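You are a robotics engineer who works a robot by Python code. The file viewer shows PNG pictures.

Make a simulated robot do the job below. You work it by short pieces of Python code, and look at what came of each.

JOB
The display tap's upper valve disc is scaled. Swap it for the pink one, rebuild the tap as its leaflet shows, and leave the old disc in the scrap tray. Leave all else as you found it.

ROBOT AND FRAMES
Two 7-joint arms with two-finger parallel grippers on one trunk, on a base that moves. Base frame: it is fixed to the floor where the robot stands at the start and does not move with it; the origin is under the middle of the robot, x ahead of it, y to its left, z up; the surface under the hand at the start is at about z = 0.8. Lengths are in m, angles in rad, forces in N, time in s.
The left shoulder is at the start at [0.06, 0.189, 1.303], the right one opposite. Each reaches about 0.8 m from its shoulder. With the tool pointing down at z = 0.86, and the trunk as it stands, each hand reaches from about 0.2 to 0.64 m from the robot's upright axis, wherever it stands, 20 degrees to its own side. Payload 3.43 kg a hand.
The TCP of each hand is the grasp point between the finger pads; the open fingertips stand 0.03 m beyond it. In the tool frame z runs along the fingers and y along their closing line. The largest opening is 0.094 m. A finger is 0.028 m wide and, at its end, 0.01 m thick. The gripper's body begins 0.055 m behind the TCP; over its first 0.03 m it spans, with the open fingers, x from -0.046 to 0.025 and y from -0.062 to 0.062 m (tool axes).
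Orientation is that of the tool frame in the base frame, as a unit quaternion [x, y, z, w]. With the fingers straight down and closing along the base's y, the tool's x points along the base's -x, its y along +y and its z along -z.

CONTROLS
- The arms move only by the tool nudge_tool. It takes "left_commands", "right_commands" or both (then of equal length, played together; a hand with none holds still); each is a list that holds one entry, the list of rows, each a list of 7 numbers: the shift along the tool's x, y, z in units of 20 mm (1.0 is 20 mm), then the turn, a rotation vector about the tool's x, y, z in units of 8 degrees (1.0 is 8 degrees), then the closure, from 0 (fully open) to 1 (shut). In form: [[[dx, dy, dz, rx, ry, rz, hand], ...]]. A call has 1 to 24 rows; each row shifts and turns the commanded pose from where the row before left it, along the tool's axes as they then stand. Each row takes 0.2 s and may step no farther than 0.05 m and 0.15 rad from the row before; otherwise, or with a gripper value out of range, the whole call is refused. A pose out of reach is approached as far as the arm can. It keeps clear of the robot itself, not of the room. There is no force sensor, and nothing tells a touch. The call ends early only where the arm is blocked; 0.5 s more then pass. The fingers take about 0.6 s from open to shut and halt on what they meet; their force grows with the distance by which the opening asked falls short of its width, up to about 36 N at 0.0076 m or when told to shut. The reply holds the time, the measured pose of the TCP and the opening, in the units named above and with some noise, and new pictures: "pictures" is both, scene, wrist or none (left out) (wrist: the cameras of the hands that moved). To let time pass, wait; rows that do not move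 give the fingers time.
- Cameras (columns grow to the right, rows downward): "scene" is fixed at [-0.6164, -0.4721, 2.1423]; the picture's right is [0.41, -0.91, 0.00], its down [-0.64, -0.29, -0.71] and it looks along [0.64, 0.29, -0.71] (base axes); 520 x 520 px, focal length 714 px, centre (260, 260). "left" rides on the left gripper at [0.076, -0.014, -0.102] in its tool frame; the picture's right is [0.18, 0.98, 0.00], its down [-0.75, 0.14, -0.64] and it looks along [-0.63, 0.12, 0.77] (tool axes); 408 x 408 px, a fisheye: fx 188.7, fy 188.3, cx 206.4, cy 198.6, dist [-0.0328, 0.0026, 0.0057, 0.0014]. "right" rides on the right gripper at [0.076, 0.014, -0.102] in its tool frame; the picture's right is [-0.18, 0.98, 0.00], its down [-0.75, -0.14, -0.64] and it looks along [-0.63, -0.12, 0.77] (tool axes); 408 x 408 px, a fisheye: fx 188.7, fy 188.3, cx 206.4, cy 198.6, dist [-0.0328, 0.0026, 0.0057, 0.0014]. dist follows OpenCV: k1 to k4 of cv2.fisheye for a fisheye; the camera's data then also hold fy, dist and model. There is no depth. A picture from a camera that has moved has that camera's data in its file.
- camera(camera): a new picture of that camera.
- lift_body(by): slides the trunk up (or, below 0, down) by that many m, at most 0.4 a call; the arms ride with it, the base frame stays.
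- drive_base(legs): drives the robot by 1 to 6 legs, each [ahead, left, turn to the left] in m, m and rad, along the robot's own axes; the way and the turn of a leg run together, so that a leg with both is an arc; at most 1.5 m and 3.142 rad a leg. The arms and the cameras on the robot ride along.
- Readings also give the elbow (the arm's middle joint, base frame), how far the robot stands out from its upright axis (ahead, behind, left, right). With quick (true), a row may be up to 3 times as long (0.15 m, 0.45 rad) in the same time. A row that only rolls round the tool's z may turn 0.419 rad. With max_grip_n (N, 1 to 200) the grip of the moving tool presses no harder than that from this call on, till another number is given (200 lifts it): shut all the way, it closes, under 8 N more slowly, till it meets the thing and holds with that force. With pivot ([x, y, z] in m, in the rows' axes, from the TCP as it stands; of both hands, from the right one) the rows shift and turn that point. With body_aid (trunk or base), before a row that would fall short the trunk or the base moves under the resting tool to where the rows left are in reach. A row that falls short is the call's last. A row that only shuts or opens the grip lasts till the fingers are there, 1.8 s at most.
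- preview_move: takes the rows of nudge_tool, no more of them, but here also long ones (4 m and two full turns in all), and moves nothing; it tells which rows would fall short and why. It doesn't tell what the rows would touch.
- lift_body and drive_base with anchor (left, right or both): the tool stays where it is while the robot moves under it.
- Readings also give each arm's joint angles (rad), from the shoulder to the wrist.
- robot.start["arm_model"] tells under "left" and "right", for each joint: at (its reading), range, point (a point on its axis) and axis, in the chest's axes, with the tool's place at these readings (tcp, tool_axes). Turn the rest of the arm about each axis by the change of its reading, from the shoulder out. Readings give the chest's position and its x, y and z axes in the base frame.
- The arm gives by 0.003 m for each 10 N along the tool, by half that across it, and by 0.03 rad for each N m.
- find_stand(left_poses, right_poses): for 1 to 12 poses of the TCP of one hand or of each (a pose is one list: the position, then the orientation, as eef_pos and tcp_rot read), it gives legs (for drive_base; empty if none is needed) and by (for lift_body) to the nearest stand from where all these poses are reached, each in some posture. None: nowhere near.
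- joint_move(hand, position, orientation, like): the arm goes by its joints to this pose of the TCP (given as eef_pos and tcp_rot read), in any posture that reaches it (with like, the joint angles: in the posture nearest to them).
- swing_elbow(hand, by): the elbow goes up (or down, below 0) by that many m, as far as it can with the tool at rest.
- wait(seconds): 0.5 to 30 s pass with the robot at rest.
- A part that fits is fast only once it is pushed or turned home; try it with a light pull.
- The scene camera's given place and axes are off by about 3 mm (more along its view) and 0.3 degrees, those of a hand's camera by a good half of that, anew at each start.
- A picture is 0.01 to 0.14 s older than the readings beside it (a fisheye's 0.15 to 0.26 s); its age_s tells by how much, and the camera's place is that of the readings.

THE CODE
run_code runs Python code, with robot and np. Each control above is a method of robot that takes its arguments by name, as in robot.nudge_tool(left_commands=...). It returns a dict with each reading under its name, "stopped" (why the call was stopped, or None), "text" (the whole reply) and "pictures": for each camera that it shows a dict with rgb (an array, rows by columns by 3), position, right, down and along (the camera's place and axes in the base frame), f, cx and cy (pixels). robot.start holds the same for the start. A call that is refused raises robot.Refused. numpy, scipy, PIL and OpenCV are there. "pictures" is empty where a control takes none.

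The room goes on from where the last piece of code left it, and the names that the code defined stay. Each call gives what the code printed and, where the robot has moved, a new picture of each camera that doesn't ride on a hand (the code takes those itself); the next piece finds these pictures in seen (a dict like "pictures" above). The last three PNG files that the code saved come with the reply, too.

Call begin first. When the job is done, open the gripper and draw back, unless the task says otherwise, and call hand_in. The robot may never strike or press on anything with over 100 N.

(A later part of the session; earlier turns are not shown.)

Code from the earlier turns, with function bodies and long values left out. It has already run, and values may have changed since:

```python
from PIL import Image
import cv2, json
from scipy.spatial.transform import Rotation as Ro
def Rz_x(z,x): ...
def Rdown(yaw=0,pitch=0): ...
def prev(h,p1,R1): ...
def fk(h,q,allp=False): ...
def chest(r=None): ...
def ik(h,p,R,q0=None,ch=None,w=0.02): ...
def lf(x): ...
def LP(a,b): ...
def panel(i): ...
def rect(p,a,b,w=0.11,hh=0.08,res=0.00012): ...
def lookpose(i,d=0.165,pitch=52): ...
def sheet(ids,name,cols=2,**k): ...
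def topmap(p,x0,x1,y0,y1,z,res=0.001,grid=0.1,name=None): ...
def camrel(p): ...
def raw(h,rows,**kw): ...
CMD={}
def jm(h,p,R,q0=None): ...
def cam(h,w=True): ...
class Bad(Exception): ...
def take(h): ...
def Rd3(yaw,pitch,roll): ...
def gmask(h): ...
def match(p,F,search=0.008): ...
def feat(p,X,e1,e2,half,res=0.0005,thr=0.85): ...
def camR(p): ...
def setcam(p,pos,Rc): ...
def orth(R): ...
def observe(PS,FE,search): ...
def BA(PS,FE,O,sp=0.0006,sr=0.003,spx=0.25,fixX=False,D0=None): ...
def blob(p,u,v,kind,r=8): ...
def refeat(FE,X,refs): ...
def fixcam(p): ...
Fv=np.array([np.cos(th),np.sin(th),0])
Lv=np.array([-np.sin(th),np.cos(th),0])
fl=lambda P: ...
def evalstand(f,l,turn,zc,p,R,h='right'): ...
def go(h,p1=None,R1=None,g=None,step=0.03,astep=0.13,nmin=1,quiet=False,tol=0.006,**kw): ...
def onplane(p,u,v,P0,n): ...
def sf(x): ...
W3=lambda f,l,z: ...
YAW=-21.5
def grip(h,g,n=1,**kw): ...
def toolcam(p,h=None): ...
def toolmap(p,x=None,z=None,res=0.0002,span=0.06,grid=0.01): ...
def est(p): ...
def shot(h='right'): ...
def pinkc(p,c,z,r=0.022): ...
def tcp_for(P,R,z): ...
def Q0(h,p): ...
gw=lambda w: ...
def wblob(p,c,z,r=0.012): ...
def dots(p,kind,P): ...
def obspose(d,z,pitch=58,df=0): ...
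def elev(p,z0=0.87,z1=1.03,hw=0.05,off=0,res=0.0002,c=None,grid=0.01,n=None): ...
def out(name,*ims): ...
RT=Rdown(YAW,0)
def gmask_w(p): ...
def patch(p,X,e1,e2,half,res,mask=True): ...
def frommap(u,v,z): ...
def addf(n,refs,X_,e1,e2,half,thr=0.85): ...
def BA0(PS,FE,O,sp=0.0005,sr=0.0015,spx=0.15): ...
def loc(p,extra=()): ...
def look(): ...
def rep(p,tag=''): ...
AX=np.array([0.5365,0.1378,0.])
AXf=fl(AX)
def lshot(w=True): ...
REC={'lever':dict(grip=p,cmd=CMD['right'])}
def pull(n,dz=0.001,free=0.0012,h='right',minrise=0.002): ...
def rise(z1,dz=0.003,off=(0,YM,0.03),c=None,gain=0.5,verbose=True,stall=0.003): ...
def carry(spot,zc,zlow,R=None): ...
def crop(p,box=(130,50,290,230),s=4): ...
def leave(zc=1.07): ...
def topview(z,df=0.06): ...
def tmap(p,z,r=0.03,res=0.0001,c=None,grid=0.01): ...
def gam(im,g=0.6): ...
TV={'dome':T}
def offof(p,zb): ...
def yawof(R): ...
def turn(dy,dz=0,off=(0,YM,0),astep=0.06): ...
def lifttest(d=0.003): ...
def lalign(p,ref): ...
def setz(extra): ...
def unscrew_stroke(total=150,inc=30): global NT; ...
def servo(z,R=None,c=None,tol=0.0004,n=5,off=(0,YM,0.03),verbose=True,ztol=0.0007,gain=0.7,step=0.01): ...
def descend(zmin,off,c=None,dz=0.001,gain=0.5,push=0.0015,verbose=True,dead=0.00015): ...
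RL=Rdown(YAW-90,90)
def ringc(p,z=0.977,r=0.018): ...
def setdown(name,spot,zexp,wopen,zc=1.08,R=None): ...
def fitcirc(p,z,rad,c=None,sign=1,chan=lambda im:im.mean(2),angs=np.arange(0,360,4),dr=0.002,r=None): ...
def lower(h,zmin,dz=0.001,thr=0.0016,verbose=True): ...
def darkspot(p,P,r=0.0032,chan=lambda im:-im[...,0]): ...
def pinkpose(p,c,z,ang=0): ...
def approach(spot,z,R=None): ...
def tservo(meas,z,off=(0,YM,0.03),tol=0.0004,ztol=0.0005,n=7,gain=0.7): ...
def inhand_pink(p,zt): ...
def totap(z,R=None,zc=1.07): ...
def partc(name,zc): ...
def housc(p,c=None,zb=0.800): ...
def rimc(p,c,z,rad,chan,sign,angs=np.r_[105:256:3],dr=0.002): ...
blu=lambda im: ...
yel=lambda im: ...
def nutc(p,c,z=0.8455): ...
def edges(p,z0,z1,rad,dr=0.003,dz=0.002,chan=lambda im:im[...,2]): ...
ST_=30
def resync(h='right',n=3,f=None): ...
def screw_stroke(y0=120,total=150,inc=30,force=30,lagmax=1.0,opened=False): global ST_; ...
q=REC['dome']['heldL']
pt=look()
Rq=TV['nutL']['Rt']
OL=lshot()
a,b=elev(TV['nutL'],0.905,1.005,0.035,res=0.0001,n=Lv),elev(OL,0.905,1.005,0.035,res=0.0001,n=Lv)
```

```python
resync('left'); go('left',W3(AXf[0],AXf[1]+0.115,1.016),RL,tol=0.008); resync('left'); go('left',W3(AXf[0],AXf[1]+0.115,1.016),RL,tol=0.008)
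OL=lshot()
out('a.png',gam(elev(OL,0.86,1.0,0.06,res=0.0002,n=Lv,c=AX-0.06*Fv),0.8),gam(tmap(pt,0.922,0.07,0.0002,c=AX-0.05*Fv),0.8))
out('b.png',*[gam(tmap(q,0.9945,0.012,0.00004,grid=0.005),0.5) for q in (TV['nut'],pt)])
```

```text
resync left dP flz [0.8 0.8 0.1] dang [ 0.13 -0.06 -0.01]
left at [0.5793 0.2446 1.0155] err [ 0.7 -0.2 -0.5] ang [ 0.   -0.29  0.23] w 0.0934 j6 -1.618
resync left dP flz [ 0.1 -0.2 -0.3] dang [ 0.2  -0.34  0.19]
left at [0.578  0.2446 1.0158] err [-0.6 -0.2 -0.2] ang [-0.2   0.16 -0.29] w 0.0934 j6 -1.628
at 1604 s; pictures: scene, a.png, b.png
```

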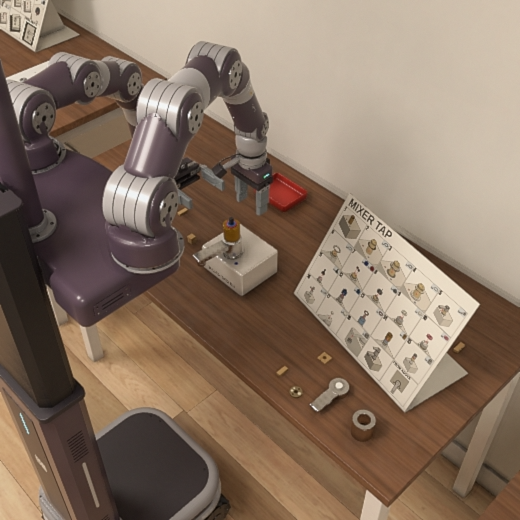

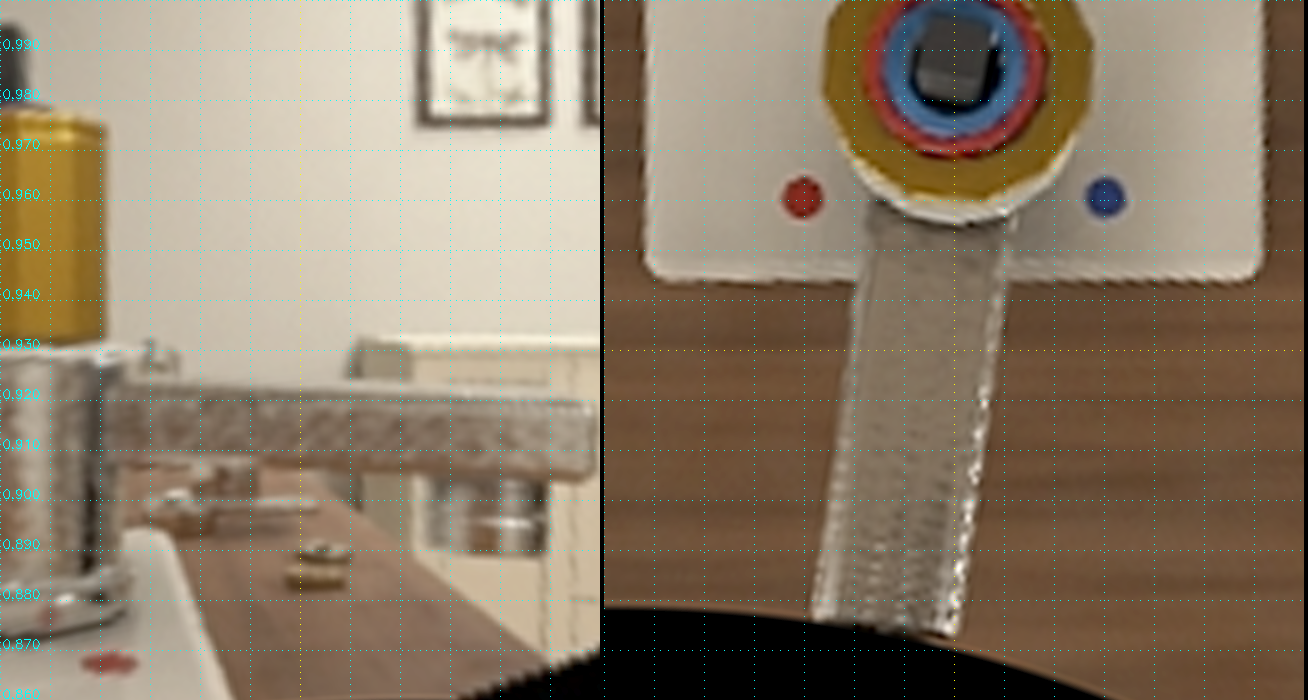

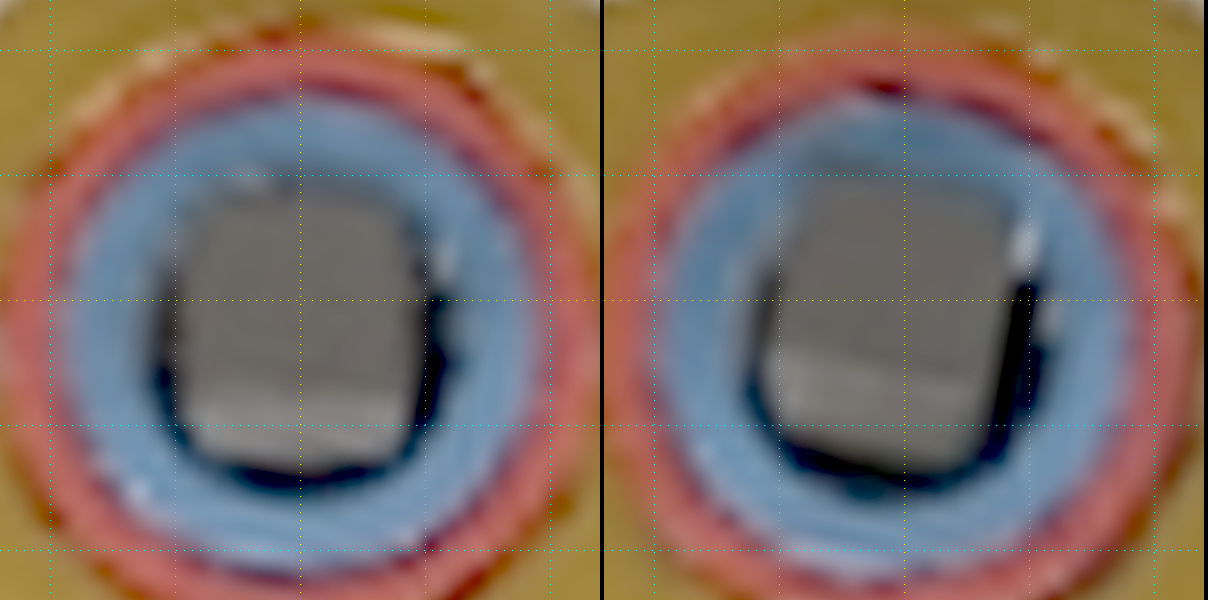

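```python
go('left',W3(AXf[0],AXf[1]+0.175,1.016),RL,tol=0.008)
resync(); grip('right',gw(0.070))
cS=AX-0.08*Fv
go('right',tcp_for(cS,RT,1.045),RT,quiet=True,tol=0.008); resync(n=2)
go('right',tcp_for(cS,RT,0.965),RT,quiet=True,step=0.015,tol=0.008); p=look(); print(fl(p['P'])-fl(cS),p['nlm'])
OL=lshot()
out('a.png',cv2.resize(p['rgb'],None,fx=2,fy=2,interpolation=cv2.INTER_CUBIC),cv2.resize(OL['rgb'],None,fx=2,fy=2,interpolation=cv2.INTER_CUBIC))
```

```text
left at [0.6007 0.3008 1.0167] err [0.1 0.2 0.7] ang [-0.09  0.13 -0.18] w 0.0934 j6 -1.689
resync right dP flz [-1.8  1.3 -0.4] dang [0.16 0.12 0.03]
resync right dP flz [ 0.9 -0.9  0. ] dang [-0.04 -0.16  0.06]
[ 0.0001 -0.0007  0.9658] 18
at 1612 s; pictures: scene, a.png
```

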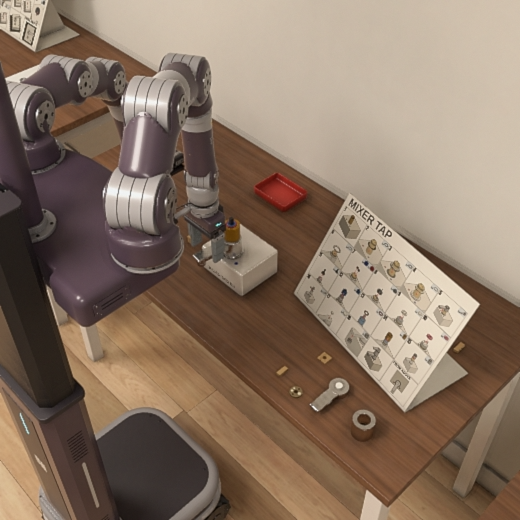

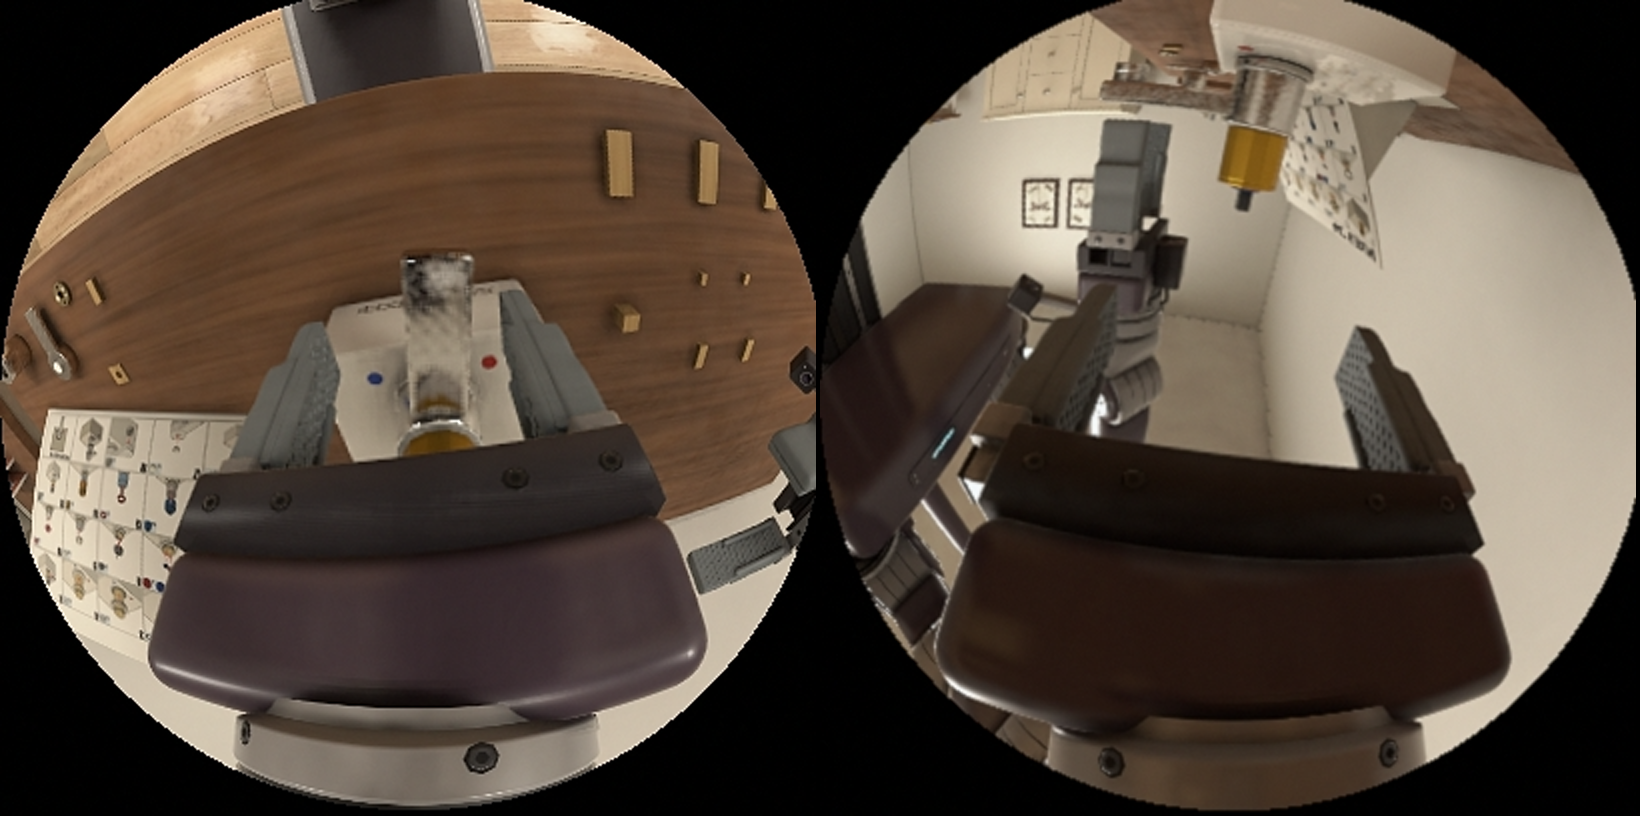

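```python
p=servo(0.939,RT,c=cS,tol=0.0007,n=3)
p0=look()
for w in (0.048,0.040,0.034):
    ww=grip('right',gw(w),max_grip_n=7); p=look(); print(w,ww,(fl(p['P']-CMD['right'][0])*1000).round(1))
ww=grip('right',gw(0.026),max_grip_n=7); p=look(); print(ww,(fl(p['P']-CMD['right'][0])*1000).round(1))
grip('right',gw(0.06)); go('right',tcp_for(cS,RT,1.04),RT,quiet=True,step=0.015,tol=0.008); resync(n=2)
pt=topview(1.038)
out('a.png',gam(tmap(pt,0.922,0.07,0.0002,c=AX-0.05*Fv),0.8),gam(tmap(pt,0.977,0.03,0.0001),0.7))
```

```text
servo 2 z 0.9394 e flz [ 0.3  -0.15  0.39] cmd-tgt [-0.8 -0.3  0.5] n 17 w 0.069
0.048 0.0483 [ 0.3 -0.2 -0.4]
0.04 0.0421 [ 0.5 -0.1 -0. ]
0.034 0.036 [ 0.3 -0.4 -0.1]
0.0298 [ 0.6 -0.2 -0.2]
resync right dP flz [1.  0.5 0.1] dang [0.09 0.04 0.25]
at 1628 s; pictures: scene, a.png
```

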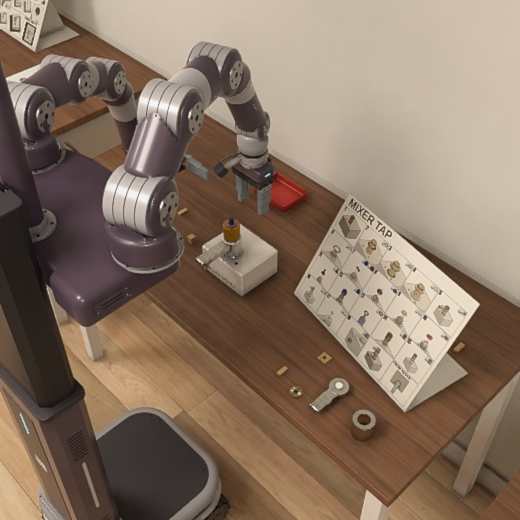

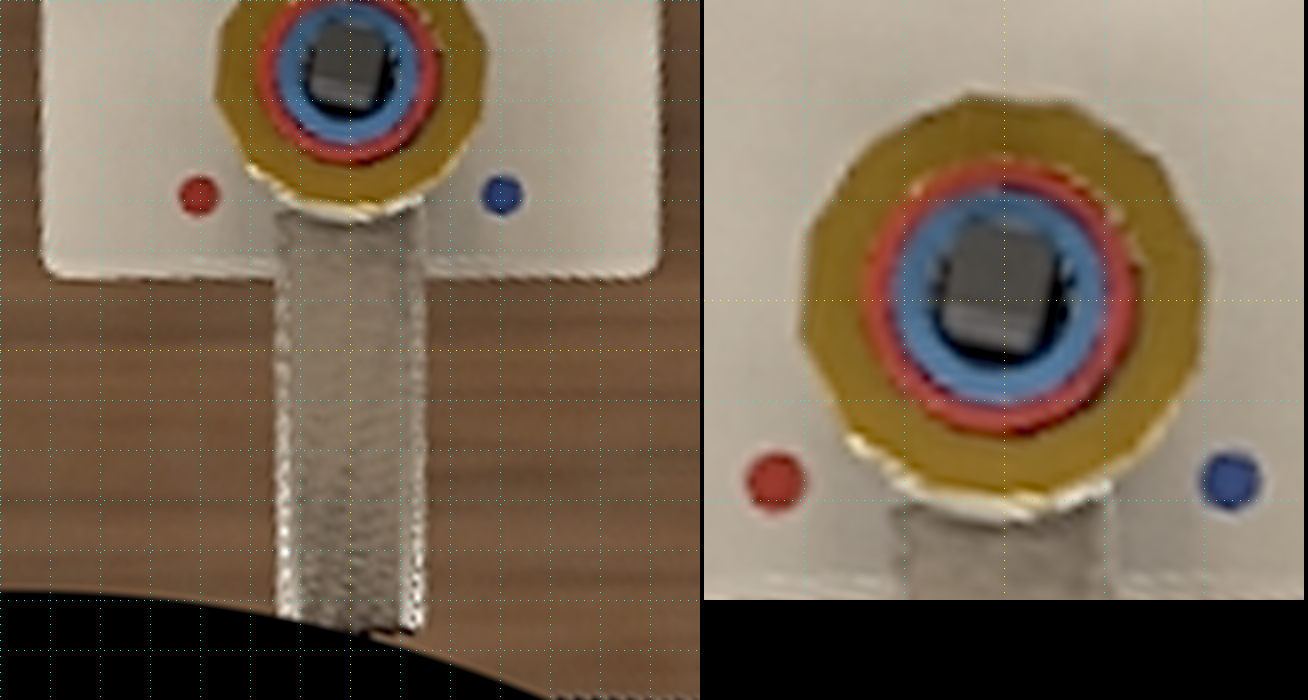

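```python
cSt=AX+0.0005*Fv+0.0003*Lv
R11=Rdown(YAW-11)
grip('right',gw(0.030))
go('right',tcp_for(cSt,R11,1.038),R11,quiet=True,tol=0.008); resync(n=2)
p=servo(1.0125,R11,c=cSt,tol=0.0005,n=5)
w=grip('right',gw(0.003),max_grip_n=7); p=look(); rep(p,'gripped')
for k in range(4):
    p=turn(2.75)
    if p['w']>w+0.0007: print('cammed'); break
ps=p
grip('right',gw(0.030)); go('right',CMD['right'][0]+[0,0,0.027],quiet=True,step=0.015,tol=0.008); resync(n=2)
pt=topview(1.038)
out('a.png',gam(tmap(pt,0.977,0.03,0.0001),0.7),gam(tmap(pt,0.9945,0.012,0.00004,grid=0.005),0.5))
```

```text
resync right dP flz [-0.5 -0.9  1.6] dang [-0.27  0.16 -0.02]
servo 4 z 1.0130 e flz [-0.49  0.1   0.48] cmd-tgt [-0.6  0.1  1.7] n 18 w 0.0306
gripped z 1.0135 err flz [-0.3  0.1 -0.7] tip-axis [0.4 0.5] ang [ 0.26 -0.32 -0.05] w 0.0079 n 18
yaw cmd -8.2 is -8.7 z 1.0133 err flz [-0.3 -0.  -0.9] tip-axis [0.3 0.4] ang [ 0.26 -0.24 -0.46] w 0.0079 n 20
yaw cmd -5.5 is -6.4 z 1.0134 err flz [-0.3 -0.2 -0.8] tip-axis [0.3 0.2] ang [ 0.29 -0.21 -0.87] w 0.008 n 21
yaw cmd -2.8 is -3.7 z 1.0134 err flz [-0.3 -0.1 -0.8] tip-axis [0.2 0.3] ang [ 0.18 -0.04 -0.96] w 0.0081 n 22
yaw cmd 0.0 is -0.6 z 1.0135 err flz [-0.6  0.1 -0.7] tip-axis [0.  0.4] ang [ 0.03 -0.14 -0.57] w 0.0087 n 23
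cammed
resync right dP flz [-0.2  1.  -1.5] dang [-0.   -0.07 -0.09]
at 1648 s; pictures: scene, a.png
```

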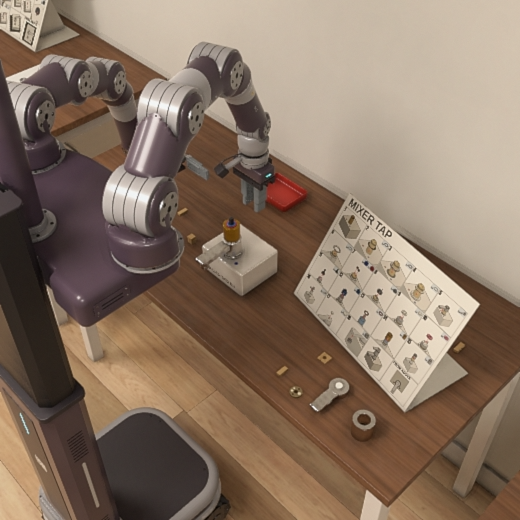

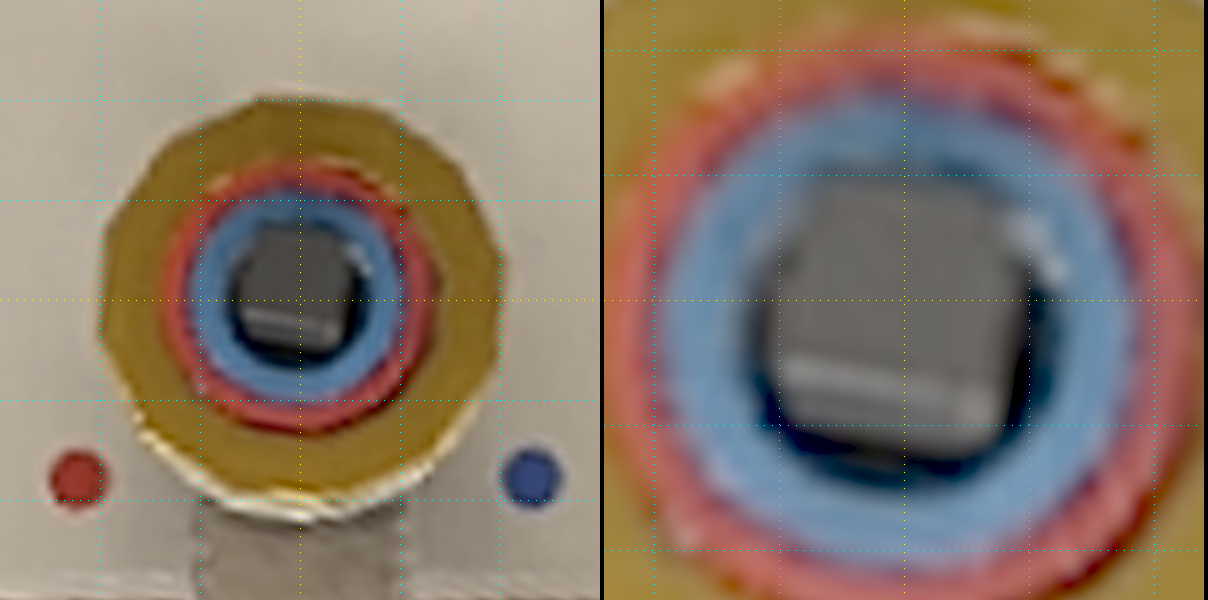

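```python
def gripnut(y0,force=34,z=0.987):
    R0_=Rdown(YAW+y0); grip('right',gw(0.060))
    go('right',tcp_for(AX,R0_,CMD['right'][0][2]),R0_,quiet=True,tol=0.008)
    go('right',tcp_for(AX,R0_,z),R0_,quiet=True,step=0.015,tol=0.008); resync(n=2)
    p=servo(z,R0_,tol=0.0006,n=4)
    q=CMD['right'][0].copy(); q[2]=p['P'][2]; CMD['right']=(q,CMD['right'][1])
    w=grip('right',1.0,max_grip_n=force); p=look(); rep(p,'gripped'); return p
def stemtiles(ps,name='a.png',labels=None):
    ims=[]
    for i,q in enumerate(ps):
        im=gam(tmap(q,0.9945,0.012,0.00008,grid=0.005),0.55).copy()
        cv2.putText(im,'%.0f'%(yawof(q['Rt'])-YAW) if labels is None else labels[i],(4,18),0,0.6,(255,255,255),2); ims.append(im)
    while len(ims)%5: ims.append(np.zeros_like(ims[0]))
    Image.fromarray(np.vstack([np.hstack(ims[i:i+5]) for i in range(0,len(ims),5)])).save(name)
p=gripnut(-35); ps=[p]
for d in (5,5,5,5,5,5,10,10,10):
    ps.append(turn(d,dz=d/360*0.0015)); ST_-=d
stemtiles(ps)
```

```text
resync right dP flz [-0.7 -2.3  0. ] dang [ 0.02 -0.38 -0.17]
servo 3 z 0.9867 e flz [ 0.66  0.57 -0.25] cmd-tgt [-0.4 -1.6  0. ] n 6 w 0.0598
gripped z 0.9870 err flz [ 0.3 -0.1  0.3] tip-axis [0.2 0. ] ang [0.21 0.14 0.36] w 0.0409 n 6
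yaw cmd -30.0 is -30.1 z 0.9873 err flz [ 0.3 -0.2  0.5] tip-axis [ 0.2 -0. ] ang [ 0.29  0.16 -0.06] w 0.0409 n 6
yaw cmd -25.0 is -25.3 z 0.9873 err flz [-0.  -0.1  0.5] tip-axis [-0.1  0. ] ang [ 0.25  0.12 -0.26] w 0.0409 n 6
yaw cmd -20.0 is -20.0 z 0.9875 err flz [ 0.1 -0.2  0.7] tip-axis [ 0.  -0.1] ang [0.25 0.15 0.03] w 0.0409 n 9
yaw cmd -15.0 is -15.2 z 0.9877 err flz [ 0.3 -0.2  0.8] tip-axis [ 0.2 -0.1] ang [ 0.15  0.12 -0.19] w 0.0409 n 13
yaw cmd -10.0 is -10.2 z 0.9873 err flz [ 0.2 -0.   0.5] tip-axis [0.2 0. ] ang [ 0.05  0.03 -0.18] w 0.0409 n 19
yaw cmd -5.0 is -5.0 z 0.9876 err flz [ 0.2 -0.   0.7] tip-axis [ 0.2 -0. ] ang [-0.01 -0.02 -0.05] w 0.0409 n 22
yaw cmd 5.0 is 4.8 z 0.9877 err flz [-0.  -0.1  0.8] tip-axis [ 0.  -0.1] ang [-0.02 -0.06 -0.18] w 0.0409 n 19
yaw cmd 15.0 is 14.9 z 0.9878 err flz [-0.1 -0.2  0.9] tip-axis [-0.1 -0.1] ang [ 0.07  0.01 -0.13] w 0.0409 n 13
yaw cmd 25.0 is 24.8 z 0.9878 err flz [-0.3 -0.3  0.8] tip-axis [-0.2 -0.3] ang [ 0.03 -0.06 -0.18] w 0.0409 n 11
at 1670 s; pictures: scene, a.png
```

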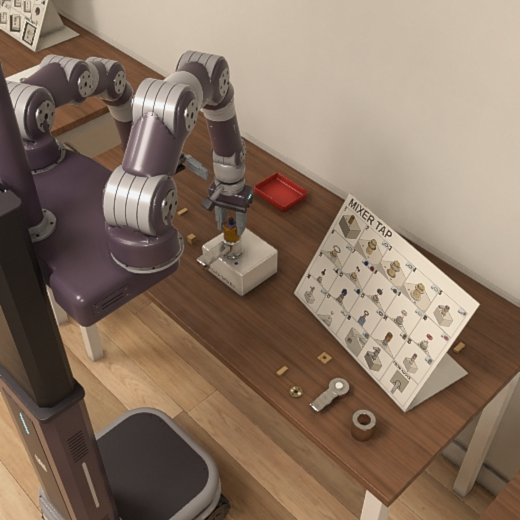

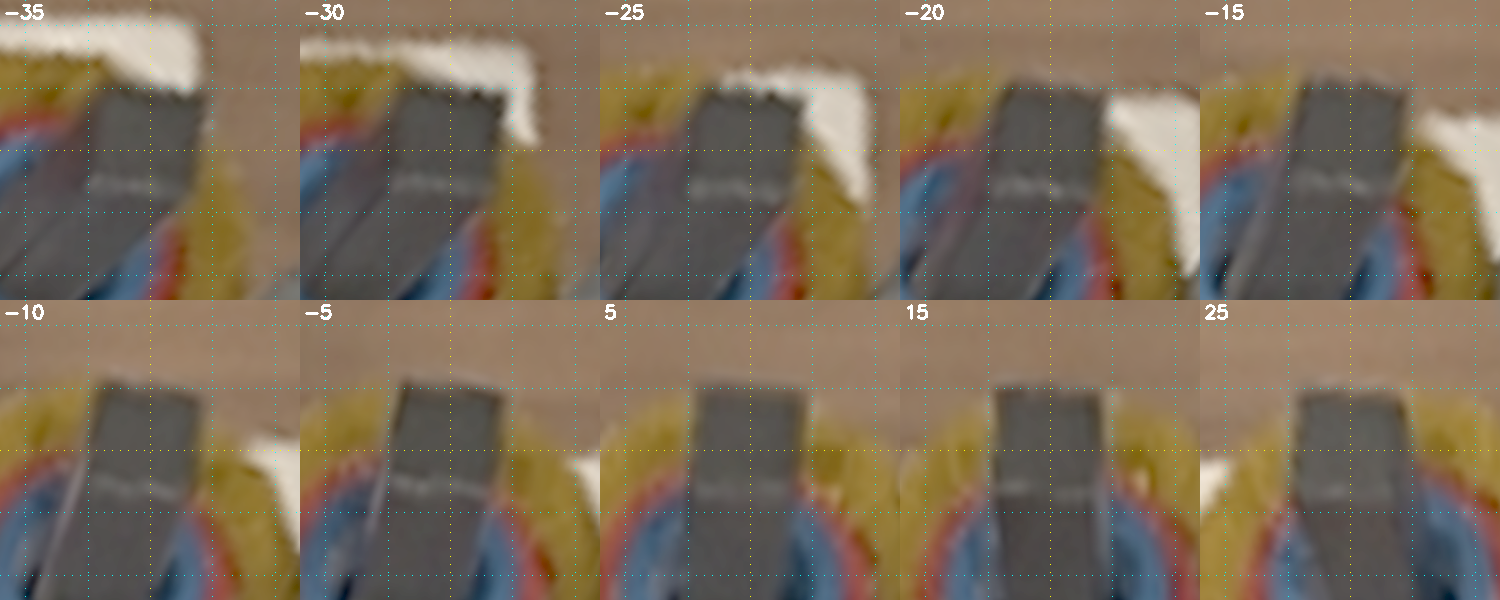

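```python
from scipy.optimize import minimize
def stemfit(q,x0=(0,0,-5),show=False):
    r=0.011; res=0.0001; zt=0.9945
    im=tmap(q,zt,r,res,grid=0).astype(np.float32)
    cam_=np.array(q['position']); cf=fl(cam_-AX); 
    g=np.arange(r,-r,-res); Lg,Fg=np.meshgrid(g,g)
    d=-cf[:2]/np.linalg.norm(cf[:2])
    roi=(Fg*d[0]+Lg*d[1]>-0.003)
    Rch=im[...,0]
    def sil(x):
        a=np.radians(x[2]); s=x[3]/2000; pts=[]
        for z in (zt,0.975):
            for u,v in ((1,1),(1,-1),(-1,-1),(-1,1)):
                P=np.array([x[0]/1000+s*(u*np.cos(a)-v*np.sin(a)),x[1]/1000+s*(u*np.sin(a)+v*np.cos(a))])
                k=(cam_[2]-zt)/(cam_[2]-z); pts.append(cf[:2]+(P-cf[:2])*k)
        pts=np.array(pts); from scipy.spatial import ConvexHull
        E=ConvexHull(pts).equations
        return np.max(E[:,0,None,None]*Fg+E[:,1,None,None]*Lg+E[:,2,None,None],0)
    gy,gx=np.gradient(cv2.GaussianBlur(np.sqrt(Rch),(0,0),2))
    def cost(x):
        sd=sil(list(x)+[8.8]); ny,nx=np.gradient(sd/res); w=np.exp(-0.5*(sd/0.0003)**2)*roi
        return -(w*np.clip(gx*nx+gy*ny,-0.1,0.35)).sum()/w.sum()
    best=min((minimize(cost,[x0[0],x0[1],a],method='Nelder-Mead',options=dict(xatol=0.03,fatol=1e-5,initial_simplex=np.array([x0[0],x0[1],a])+np.array([[0,0,0],[.5,0,0],[0,.5,0],[0,0,4]]))) for a in (-10,2)),key=lambda s:s.fun)
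    return best.x.round(2)
for q in [REC['nut']['grip']]+ps: print('%.0f'%(yawof(q['Rt'])-YAW),stemfit(q))
```

```text
-15 [-0.06  0.08  1.44]
-35 [  0.91   0.45 -11.68]
-30 [  0.95   0.3  -11.22]
-25 [ 0.32  0.39 -8.47]
-20 [ 0.63  0.03 -6.38]
-15 [  0.95   0.14 -10.1 ]
-10 [ 0.6   0.29 -9.08]
-5 [ 0.72  0.28 -8.41]
5 [ 0.65  0.25 -5.2 ]
15 [ 0.44  0.26 -1.21]
25 [ 0.12  0.27 -2.47]
at 1670 s; pictures: none, as the robot has not moved
```

```python
for d in (15,15):
    q=turn(d,dz=d/360*0.0015); ST_-=d; print(stemfit(q))
grip('right',gw(0.060)); resync(n=2)
go('right',tcp_for(AX,RT,0.989),RT,quiet=True,tol=0.008); q=look(); s0=stemfit(q); print('stem',s0)
go('right',tcp_for(AX,RT,1.0125),RT,quiet=True,step=0.012,tol=0.008); resync(n=2)
grip('right',gw(0.030))
Ra=Rdown(YAW+s0[2]); cSt=AX+s0[0]/1000*Fv+s0[1]/1000*Lv
p=servo(1.0125,Ra,c=cSt,tol=0.0004,n=5)
w=grip('right',gw(0.003),max_grip_n=7); p=look(); rep(p,'gripped')
n=3; d=(10-s0[2])/n
for k in range(n):
    p=turn(d)
    if p['w']>w+0.0006: print('cammed'); break
grip('right',gw(0.060)); resync(n=2)
go('right',tcp_for(AX,RT,0.990),RT,quiet=True,step=0.012,tol=0.008); q=look(); print('stem',stemfit(q,(0,0,5)))
out('a.png',gam(tmap(q,0.9945,0.012,0.00005,grid=0.005),0.55),gam(tmap(q,0.922,0.13,0.0005,grid=0),0.8))
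```

```text
yaw cmd 40.0 is 39.7 z 0.9880 err flz [-0.3 -0.4  1. ] tip-axis [-0.2 -0.5] ang [-0.07 -0.04 -0.26] w 0.0409 n 7
[-0.02  0.02 -2.42]
yaw cmd 55.0 is 55.1 z 0.9883 err flz [-0.4 -0.2  1.2] tip-axis [-0.5 -0.3] ang [-0.13  0.09  0.09] w 0.0409 n 3
[-0.12  0.43 -2.58]
resync right dP flz [-1.2 -1.3  0.8] dang [-0.19  0.15  0.07]
stem [ 0.31  0.34 -3.83]
resync right dP flz [-1.2  0.9 -0.7] dang [0.34 0.2  0.18]
servo 4 z 1.0123 e flz [ 0.35 -0.39 -0.23] cmd-tgt [-1.5  0.4  0.4] n 22 w 0.0299
gripped z 1.0125 err flz [ 0.  -0.1 -0.4] tip-axis [0.3 0.2] ang [-0.12  0.04 -0.03] w 0.0081 n 22
yaw cmd 0.8 is 0.2 z 1.0127 err flz [ 0.3 -0.3 -0.2] tip-axis [0.6 0.2] ang [ 0.23  0.08 -0.63] w 0.0082 n 23
yaw cmd 5.4 is 4.5 z 1.0128 err flz [ 0.4 -0.2 -0.1] tip-axis [0.8 0.2] ang [ 0.1  -0.05 -0.89] w 0.0085 n 21
yaw cmd 10.0 is 9.7 z 1.0125 err flz [ 0.2  0.3 -0.4] tip-axis [0.6 0.5] ang [-0.32 -0.19 -0.32] w 0.0097 n 19
cammed
resync right dP flz [ 0.7  0.5 -0.1] dang [-0.42 -0.08 -0.34]
stem [-0.06  0.17 -3.87]
at 1694 s; pictures: scene, a.png
```

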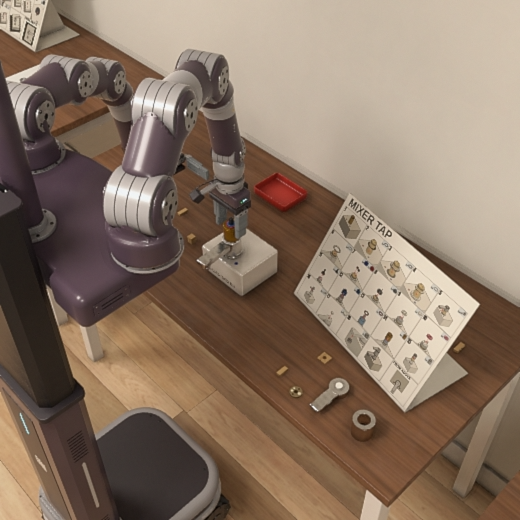

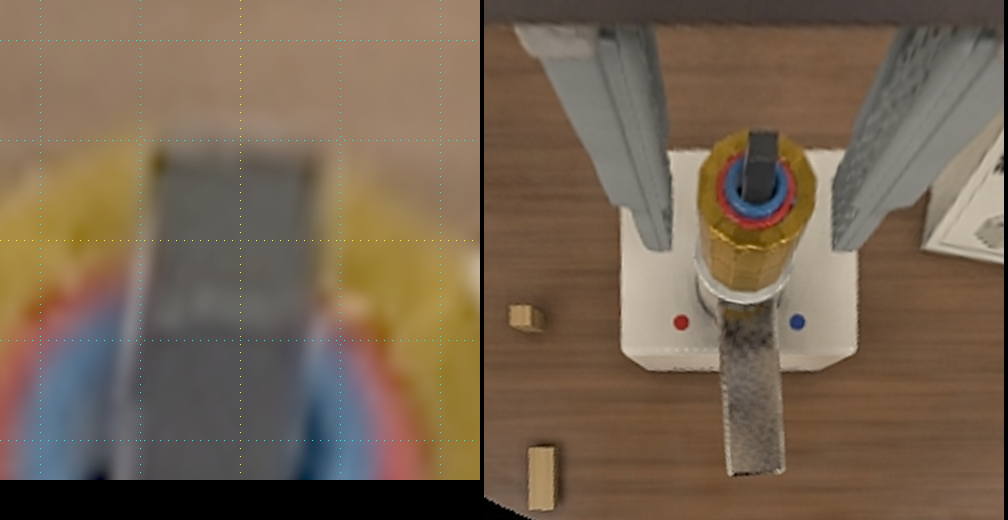

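```python
ks=['nut','ring','stem','stem3','ring3','ring4']
out('a.png',*[gam(tmap(TV[k],0.922,0.06,0.0005,c=AX-0.05*Fv),0.8) for k in ks])
out('b.png',*[gam(tmap(TV[k],0.9945,0.015,0.000125,grid=0.005),0.55) for k in ks])
print(type(a),getattr(a,'shape',None),type(b),getattr(b,'shape',None))
if getattr(a,'ndim',0)==3 and getattr(b,'ndim',0)==3:
    def shift(z0,z1,u0,u1):
        v0,v1=int((1.005-z1)/1e-4),int((1.005-z0)/1e-4); c0,c1=int((u0+0.035)/1e-4),int((u1+0.035)/1e-4)
        T=a[v0:v1,c0:c1].astype(np.float32); S=b[v0-20:v1+20,c0-20:c1+20].astype(np.float32)
        m=cv2.matchTemplate(S,T,cv2.TM_CCOEFF_NORMED); j,i=np.unravel_index(m.argmax(),m.shape); return 'dz %.1f du %.1f ncc %.2f'%(-(j-20)*0.1,(i-20)*0.1,m.max())
    print('glide ring',shift(0.918,0.927,-0.012,0.010))
    print('ring+nut bottom',shift(0.918,0.935,-0.024,0.027))
    print('nut top',shift(0.964,0.974,-0.022,0.022))
    print('nut top left',shift(0.971,0.979,-0.024,-0.013))
    print('collar',shift(0.9725,0.981,-0.012,0.012))
    print('stem top',shift(0.991,0.999,-0.006,0.007))
```

```text
<class 'numpy.ndarray'> (1000, 700, 3) <class 'numpy.ndarray'> (1000, 700, 3)
glide ring dz 0.0 du -1.8 ncc 0.94
ring+nut bottom dz 0.0 du 0.0 ncc 0.95
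nut top dz 0.0 du 0.0 ncc 0.80
nut top left dz -0.6 du 0.0 ncc 0.98
collar dz 0.0 du 0.0 ncc 0.93
stem top dz -0.2 du -1.1 ncc 0.98
at 1694 s; pictures: a.png, b.png
```

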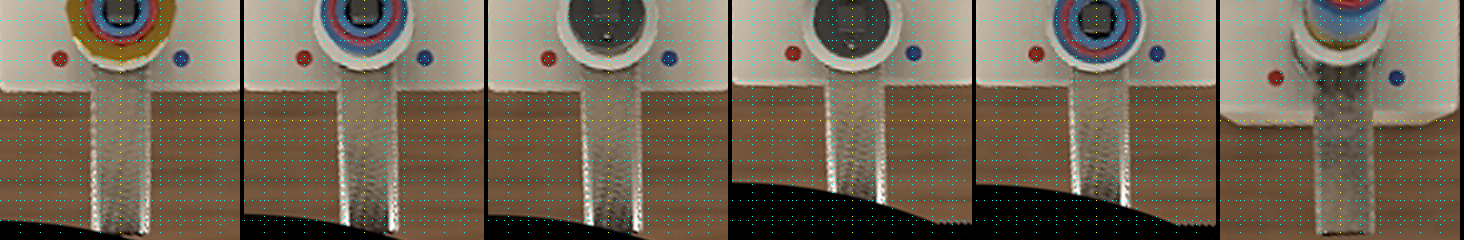

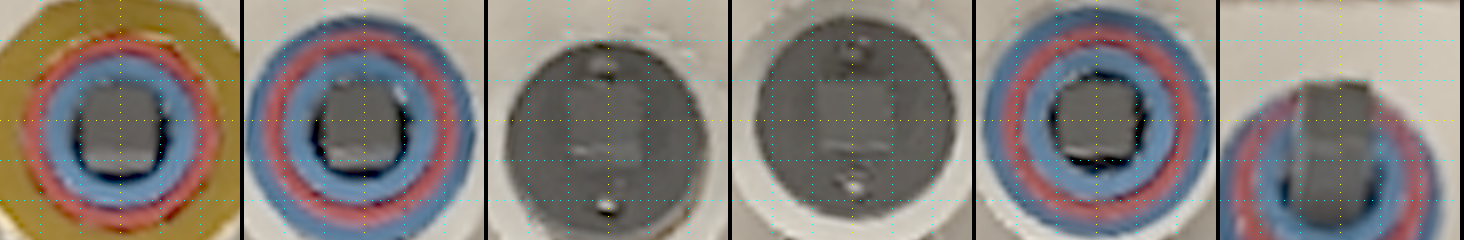

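```python
p=gripnut(-35,z=0.9875)
for d in (30,30,30,30):
    q=turn(d,dz=d/360*0.0015); ST_-=d; print(stemfit(q))
print('ST_',ST_)
def stemturn(target,force=7):
    grip('right',gw(0.060)); resync(n=2)
    go('right',tcp_for(AX,RT,0.989),RT,quiet=True,tol=0.008); q=look(); s0=stemfit(q); print('stem',s0)
    go('right',tcp_for(AX,RT,1.0125),RT,quiet=True,step=0.012,tol=0.008); resync(n=2)
    grip('right',gw(0.030))
    Ra=Rdown(YAW+s0[2]); cSt=AX+s0[0]/1000*Fv+s0[1]/1000*Lv
    p=servo(1.0125,Ra,c=cSt,tol=0.0004,n=5)
    w=grip('right',gw(0.0),max_grip_n=force); p=look(); rep(p,'gripped')
    n=3; d=(target-s0[2])/n
    for k in range(n):
        p=turn(d)
        if p['w']>w+0.0006: print('cammed'); break
    grip('right',gw(0.060)); resync(n=2)
    go('right',tcp_for(AX,RT,0.990),RT,quiet=True,step=0.012,tol=0.008); q=look(); print('stem',stemfit(q,(0,0,5))); return q
q=stemturn(10)
out('a.png',gam(tmap(q,0.9945,0.012,0.00005,grid=0.005),0.55),gam(tmap(q,0.922,0.13,0.0005,grid=0),0.8))
```

```text
resync right dP flz [-0.9 -0.2  0.1] dang [ 0.58 -0.04  0.2 ]
servo 3 z 0.9871 e flz [ 0.03 -0.48 -0.44] cmd-tgt [ 0.3 -0.9 -0.8] n 5 w 0.0596
gripped z 0.9873 err flz [ 0.2 -0.   0.2] tip-axis [ 0.3 -0.1] ang [-0.13 -0.13  0.14] w 0.0409 n 5
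yaw cmd -5.0 is -5.0 z 0.9874 err flz [ 0.2 -0.1  0.2] tip-axis [ 0.2 -0.1] ang [ 0.01 -0.09  0.05] w 0.0409 n 22
[ 0.12 -0.02 -4.11]
yaw cmd 25.0 is 24.8 z 0.9873 err flz [-0.1 -0.2 -0. ] tip-axis [-0.  -0.2] ang [ 0.04 -0.11 -0.2 ] w 0.0409 n 10
[-0.26 -0.06  3.29]
yaw cmd 55.0 is 54.8 z 0.9882 err flz [ 0.3 -0.5  0.8] tip-axis [ 0.3 -0.5] ang [-0.08 -0.01 -0.17] w 0.0409 n 3
[0.53 0.19 2.33]
yaw cmd 85.0 is 84.7 z 0.9883 err flz [-0.4 -0.4  0.8] tip-axis [-0.4 -0.6] ang [-0.26 -0.07 -0.28] w 0.0409 n 1
[-0.5   0.64  1.34]
ST_ 1360
resync right dP flz [ 0.3 -1.5 -1.1] dang [-0.36  0.05 -0.27]
stem [ 0.22 -0.12 -1.93]
resync right dP flz [-0.6  0.5  1.3] dang [0.06 0.02 0.3 ]
servo 0 z 1.0125 e flz [-0.    0.14 -0.  ] cmd-tgt [0. 0. 0.] n 23 w 0.0299
gripped z 1.0123 err flz [ 0.1 -0.2 -0.2] tip-axis [ 0.3 -0.3] ang [ 0.06  0.03 -0.22] w 0.0087 n 23
yaw cmd 2.0 is 1.8 z 1.0118 err flz [-0.2 -0.1 -0.7] tip-axis [ 0.1 -0.1] ang [ 0.1   0.01 -0.28] w 0.0087 n 22
yaw cmd 6.0 is 5.8 z 1.0116 err flz [-0.4 -0.1 -0.9] tip-axis [-0.2 -0.2] ang [ 0.08  0.03 -0.19] w 0.0087 n 21
yaw cmd 10.0 is 9.5 z 1.0117 err flz [-0.3 -0.4 -0.8] tip-axis [-0.1 -0.4] ang [ 0.22 -0.02 -0.45] w 0.009 n 19
resync right dP flz [-0.1 -1.2 -0.8] dang [ 0.17  0.1  -0.48]
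stem [-0.73 -0.37  3.51]
at 1732 s; pictures: scene, a.png
```

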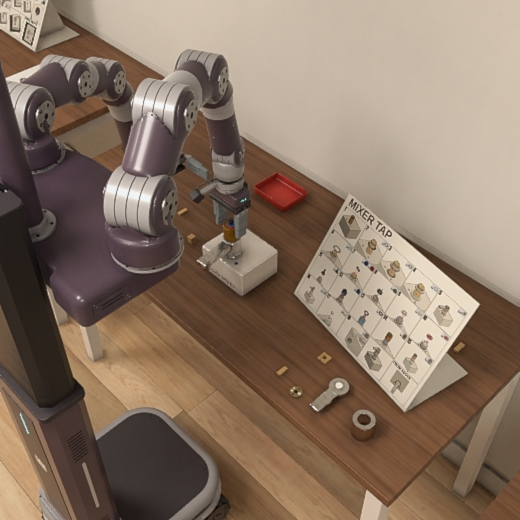

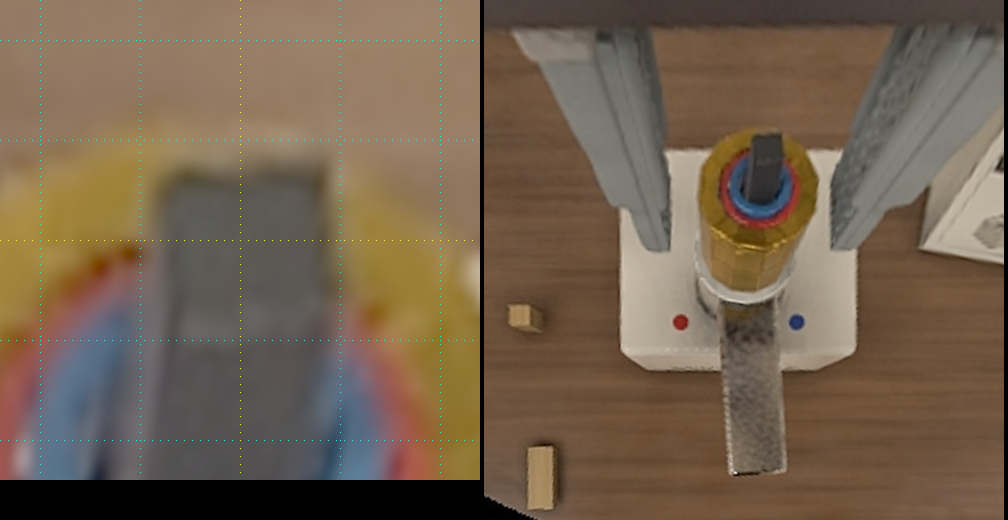

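```python
q=stemturn(14,force=7.5)
out('a.png',gam(tmap(q,0.9945,0.012,0.00005,grid=0.005),0.55),gam(tmap(q,0.922,0.13,0.0005,grid=0),0.8))
```

```text
resync right dP flz [-0.7  1.2  0.3] dang [-0.19 -0.12  0.39]
stem [-0.76 -0.57  4.96]
resync right dP flz [-1.  -0.9  0.3] dang [ 0.1  -0.37 -0.11]
servo 4 z 1.0132 e flz [1.33 0.12 0.66] cmd-tgt [-0.2 -0.1  0.8] n 21 w 0.0299
gripped z 1.0130 err flz [ 1.2 -0.4 -0.4] tip-axis [ 0.4 -1. ] ang [-0.07  0.22 -0.01] w 0.008 n 21
yaw cmd 8.0 is 7.8 z 1.0130 err flz [ 1.5  0.1 -0.3] tip-axis [ 0.5 -0.6] ang [-0.2   0.38 -0.16] w 0.008 n 20
yaw cmd 11.0 is 10.8 z 1.0130 err flz [ 1.1 -0.3 -0.3] tip-axis [ 0.3 -0.8] ang [ 0.11  0.06 -0.21] w 0.008 n 19
yaw cmd 14.0 is 13.7 z 1.0129 err flz [ 0.8  0.1 -0.4] tip-axis [ 0.1 -0.4] ang [-0.   -0.06 -0.3 ] w 0.008 n 18
resync right dP flz [ 0.3 -0.1 -2.1] dang [-0.15  0.04 -0.28]
stem [-0.2  -0.31 12.07]
at 1752 s; pictures: scene, a.png
```

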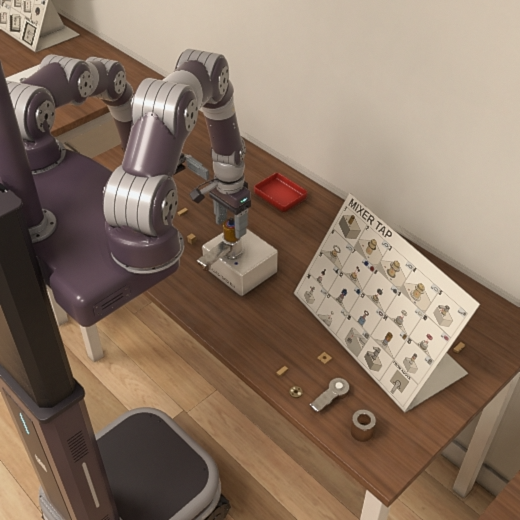

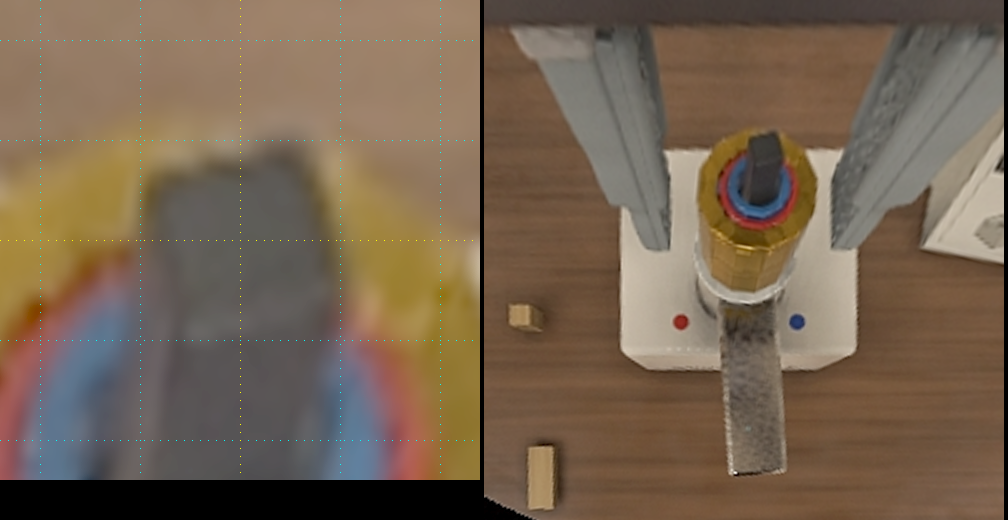

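```python
p=gripnut(85,z=0.9875)
for d in (30,30,30,15,15):
    q=turn(-d,dz=-d/360*0.0015); ST_+=d; print('   ',ST_,stemfit(q,(0,0,5)))
p=gripnut(55,z=0.987); lag0=yawof(p['Rt'])-yawof(CMD['right'][1]); w0=p['w']; ps=[]
for d in (15,15,15,15,10,5,5,5,3,3,3):
    q=turn(-d,dz=-d/360*0.0015); ST_+=d; print('   ',ST_,stemfit(q)); ps.append(q)
    lag=yawof(q['Rt'])-yawof(CMD['right'][1])-lag0
    if lag>1.0 or q['w']>w0+0.0007: print('resists',lag); break
stemtiles(ps)
```

```text
resync right dP flz [0.6 1.  0.5] dang [0.02 0.2  0.22]
servo 0 z 0.9881 e flz [-0.24 -0.1   0.56] cmd-tgt [0. 0. 0.] n 2 w 0.0603
gripped z 0.9884 err flz [ 0.1 -0.3  0.3] tip-axis [ 0.  -0.2] ang [0.07 0.21 0.15] w 0.0408 n 1
yaw cmd 55.0 is 55.1 z 0.9881 err flz [1.  0.1 0.2] tip-axis [1.  0.2] ang [ 0.14 -0.08  0.11] w 0.0408 n 3
    1390 [ 0.66 -0.26 13.25]
yaw cmd 25.0 is 25.1 z 0.9877 err flz [ 0.6  0.1 -0.1] tip-axis [0.6 0.1] ang [-0.07  0.    0.11] w 0.0408 n 10
    1420 [-0.51 -0.2  11.3 ]
yaw cmd -5.0 is -4.8 z 0.9876 err flz [ 1.   0.  -0.1] tip-axis [0.9 0. ] ang [-0.03  0.13  0.21] w 0.0408 n 22
    1450 [-0.3   0.01  5.51]
yaw cmd -20.0 is -20.0 z 0.9877 err flz [ 0.8 -0.4  0.1] tip-axis [ 0.8 -0.4] ang [0.02 0.1  0.05] w 0.0408 n 9
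    1465 [-0.15 -0.18  7.65]
yaw cmd -35.0 is -34.8 z 0.9876 err flz [ 0.8 -0.3  0. ] tip-axis [ 0.8 -0.4] ang [-0.07 -0.    0.21] w 0.0408 n 5
    1480 [-0.13  0.21  7.38]
resync right dP flz [ 1.3 -0.5  0.2] dang [ 0.16  0.27 -0.04]
servo 1 z 0.9871 e flz [-0.35  0.12  0.13] cmd-tgt [-0.9 -0.5 -0.9] n 2 w 0.0597
gripped z 0.9855 err flz [-0.6 -0.2 -1.7] tip-axis [-0.4 -0.1] ang [ 0.14 -0.34  0.08] w 0.041 n 3
yaw cmd 40.0 is 40.1 z 0.9859 err flz [ 0.1  0.  -1.2] tip-axis [0.2 0.1] ang [ 0.07 -0.2   0.07] w 0.041 n 7
    1495 [-0.48 -0.01 11.29]
yaw cmd 25.0 is 25.3 z 0.9862 err flz [ 0.1 -0.2 -0.8] tip-axis [ 0.3 -0.1] ang [ 0.21 -0.41  0.28] w 0.041 n 10
    1510 [-0.29 -0.08 11.93]
yaw cmd 10.0 is 10.2 z 0.9862 err flz [ 0.2  0.  -0.7] tip-axis [0.5 0.1] ang [ 0.13 -0.62  0.25] w 0.041 n 16
    1525 [-0.17  0.28  3.46]
yaw cmd -5.0 is -4.4 z 0.9862 err flz [ 0.5 -0.  -0.7] tip-axis [0.6 0. ] ang [ 0.09 -0.37  0.59] w 0.041 n 22
    1540 [0.1  0.29 2.1 ]
yaw cmd -15.0 is -14.7 z 0.9864 err flz [ 0.4 -0.2 -0.4] tip-axis [ 0.6 -0.1] ang [ 0.13 -0.43  0.32] w 0.041 n 14
    1550 [0.15 0.06 4.13]
yaw cmd -20.0 is -19.3 z 0.9861 err flz [ 0.4  0.1 -0.7] tip-axis [0.7 0. ] ang [-0.04 -0.57  0.74] w 0.041 n 10
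    1555 [-0.08  0.42  3.77]
yaw cmd -25.0 is -24.2 z 0.9862 err flz [ 0.3 -0.2 -0.6] tip-axis [ 0.6 -0.1] ang [ 0.13 -0.42  0.77] w 0.041 n 6
    1560 [0.04 0.29 5.96]
yaw cmd -30.0 is -28.8 z 0.9863 err flz [-1.   0.6 -0.5] tip-axis [-0.9  0.6] ang [-0.   -0.09  1.2 ] w 0.0415 n 6
    1565 [-0.1  0.3  5. ]
resists 1.1222358065480051
at 1793 s; pictures: scene, a.png
```

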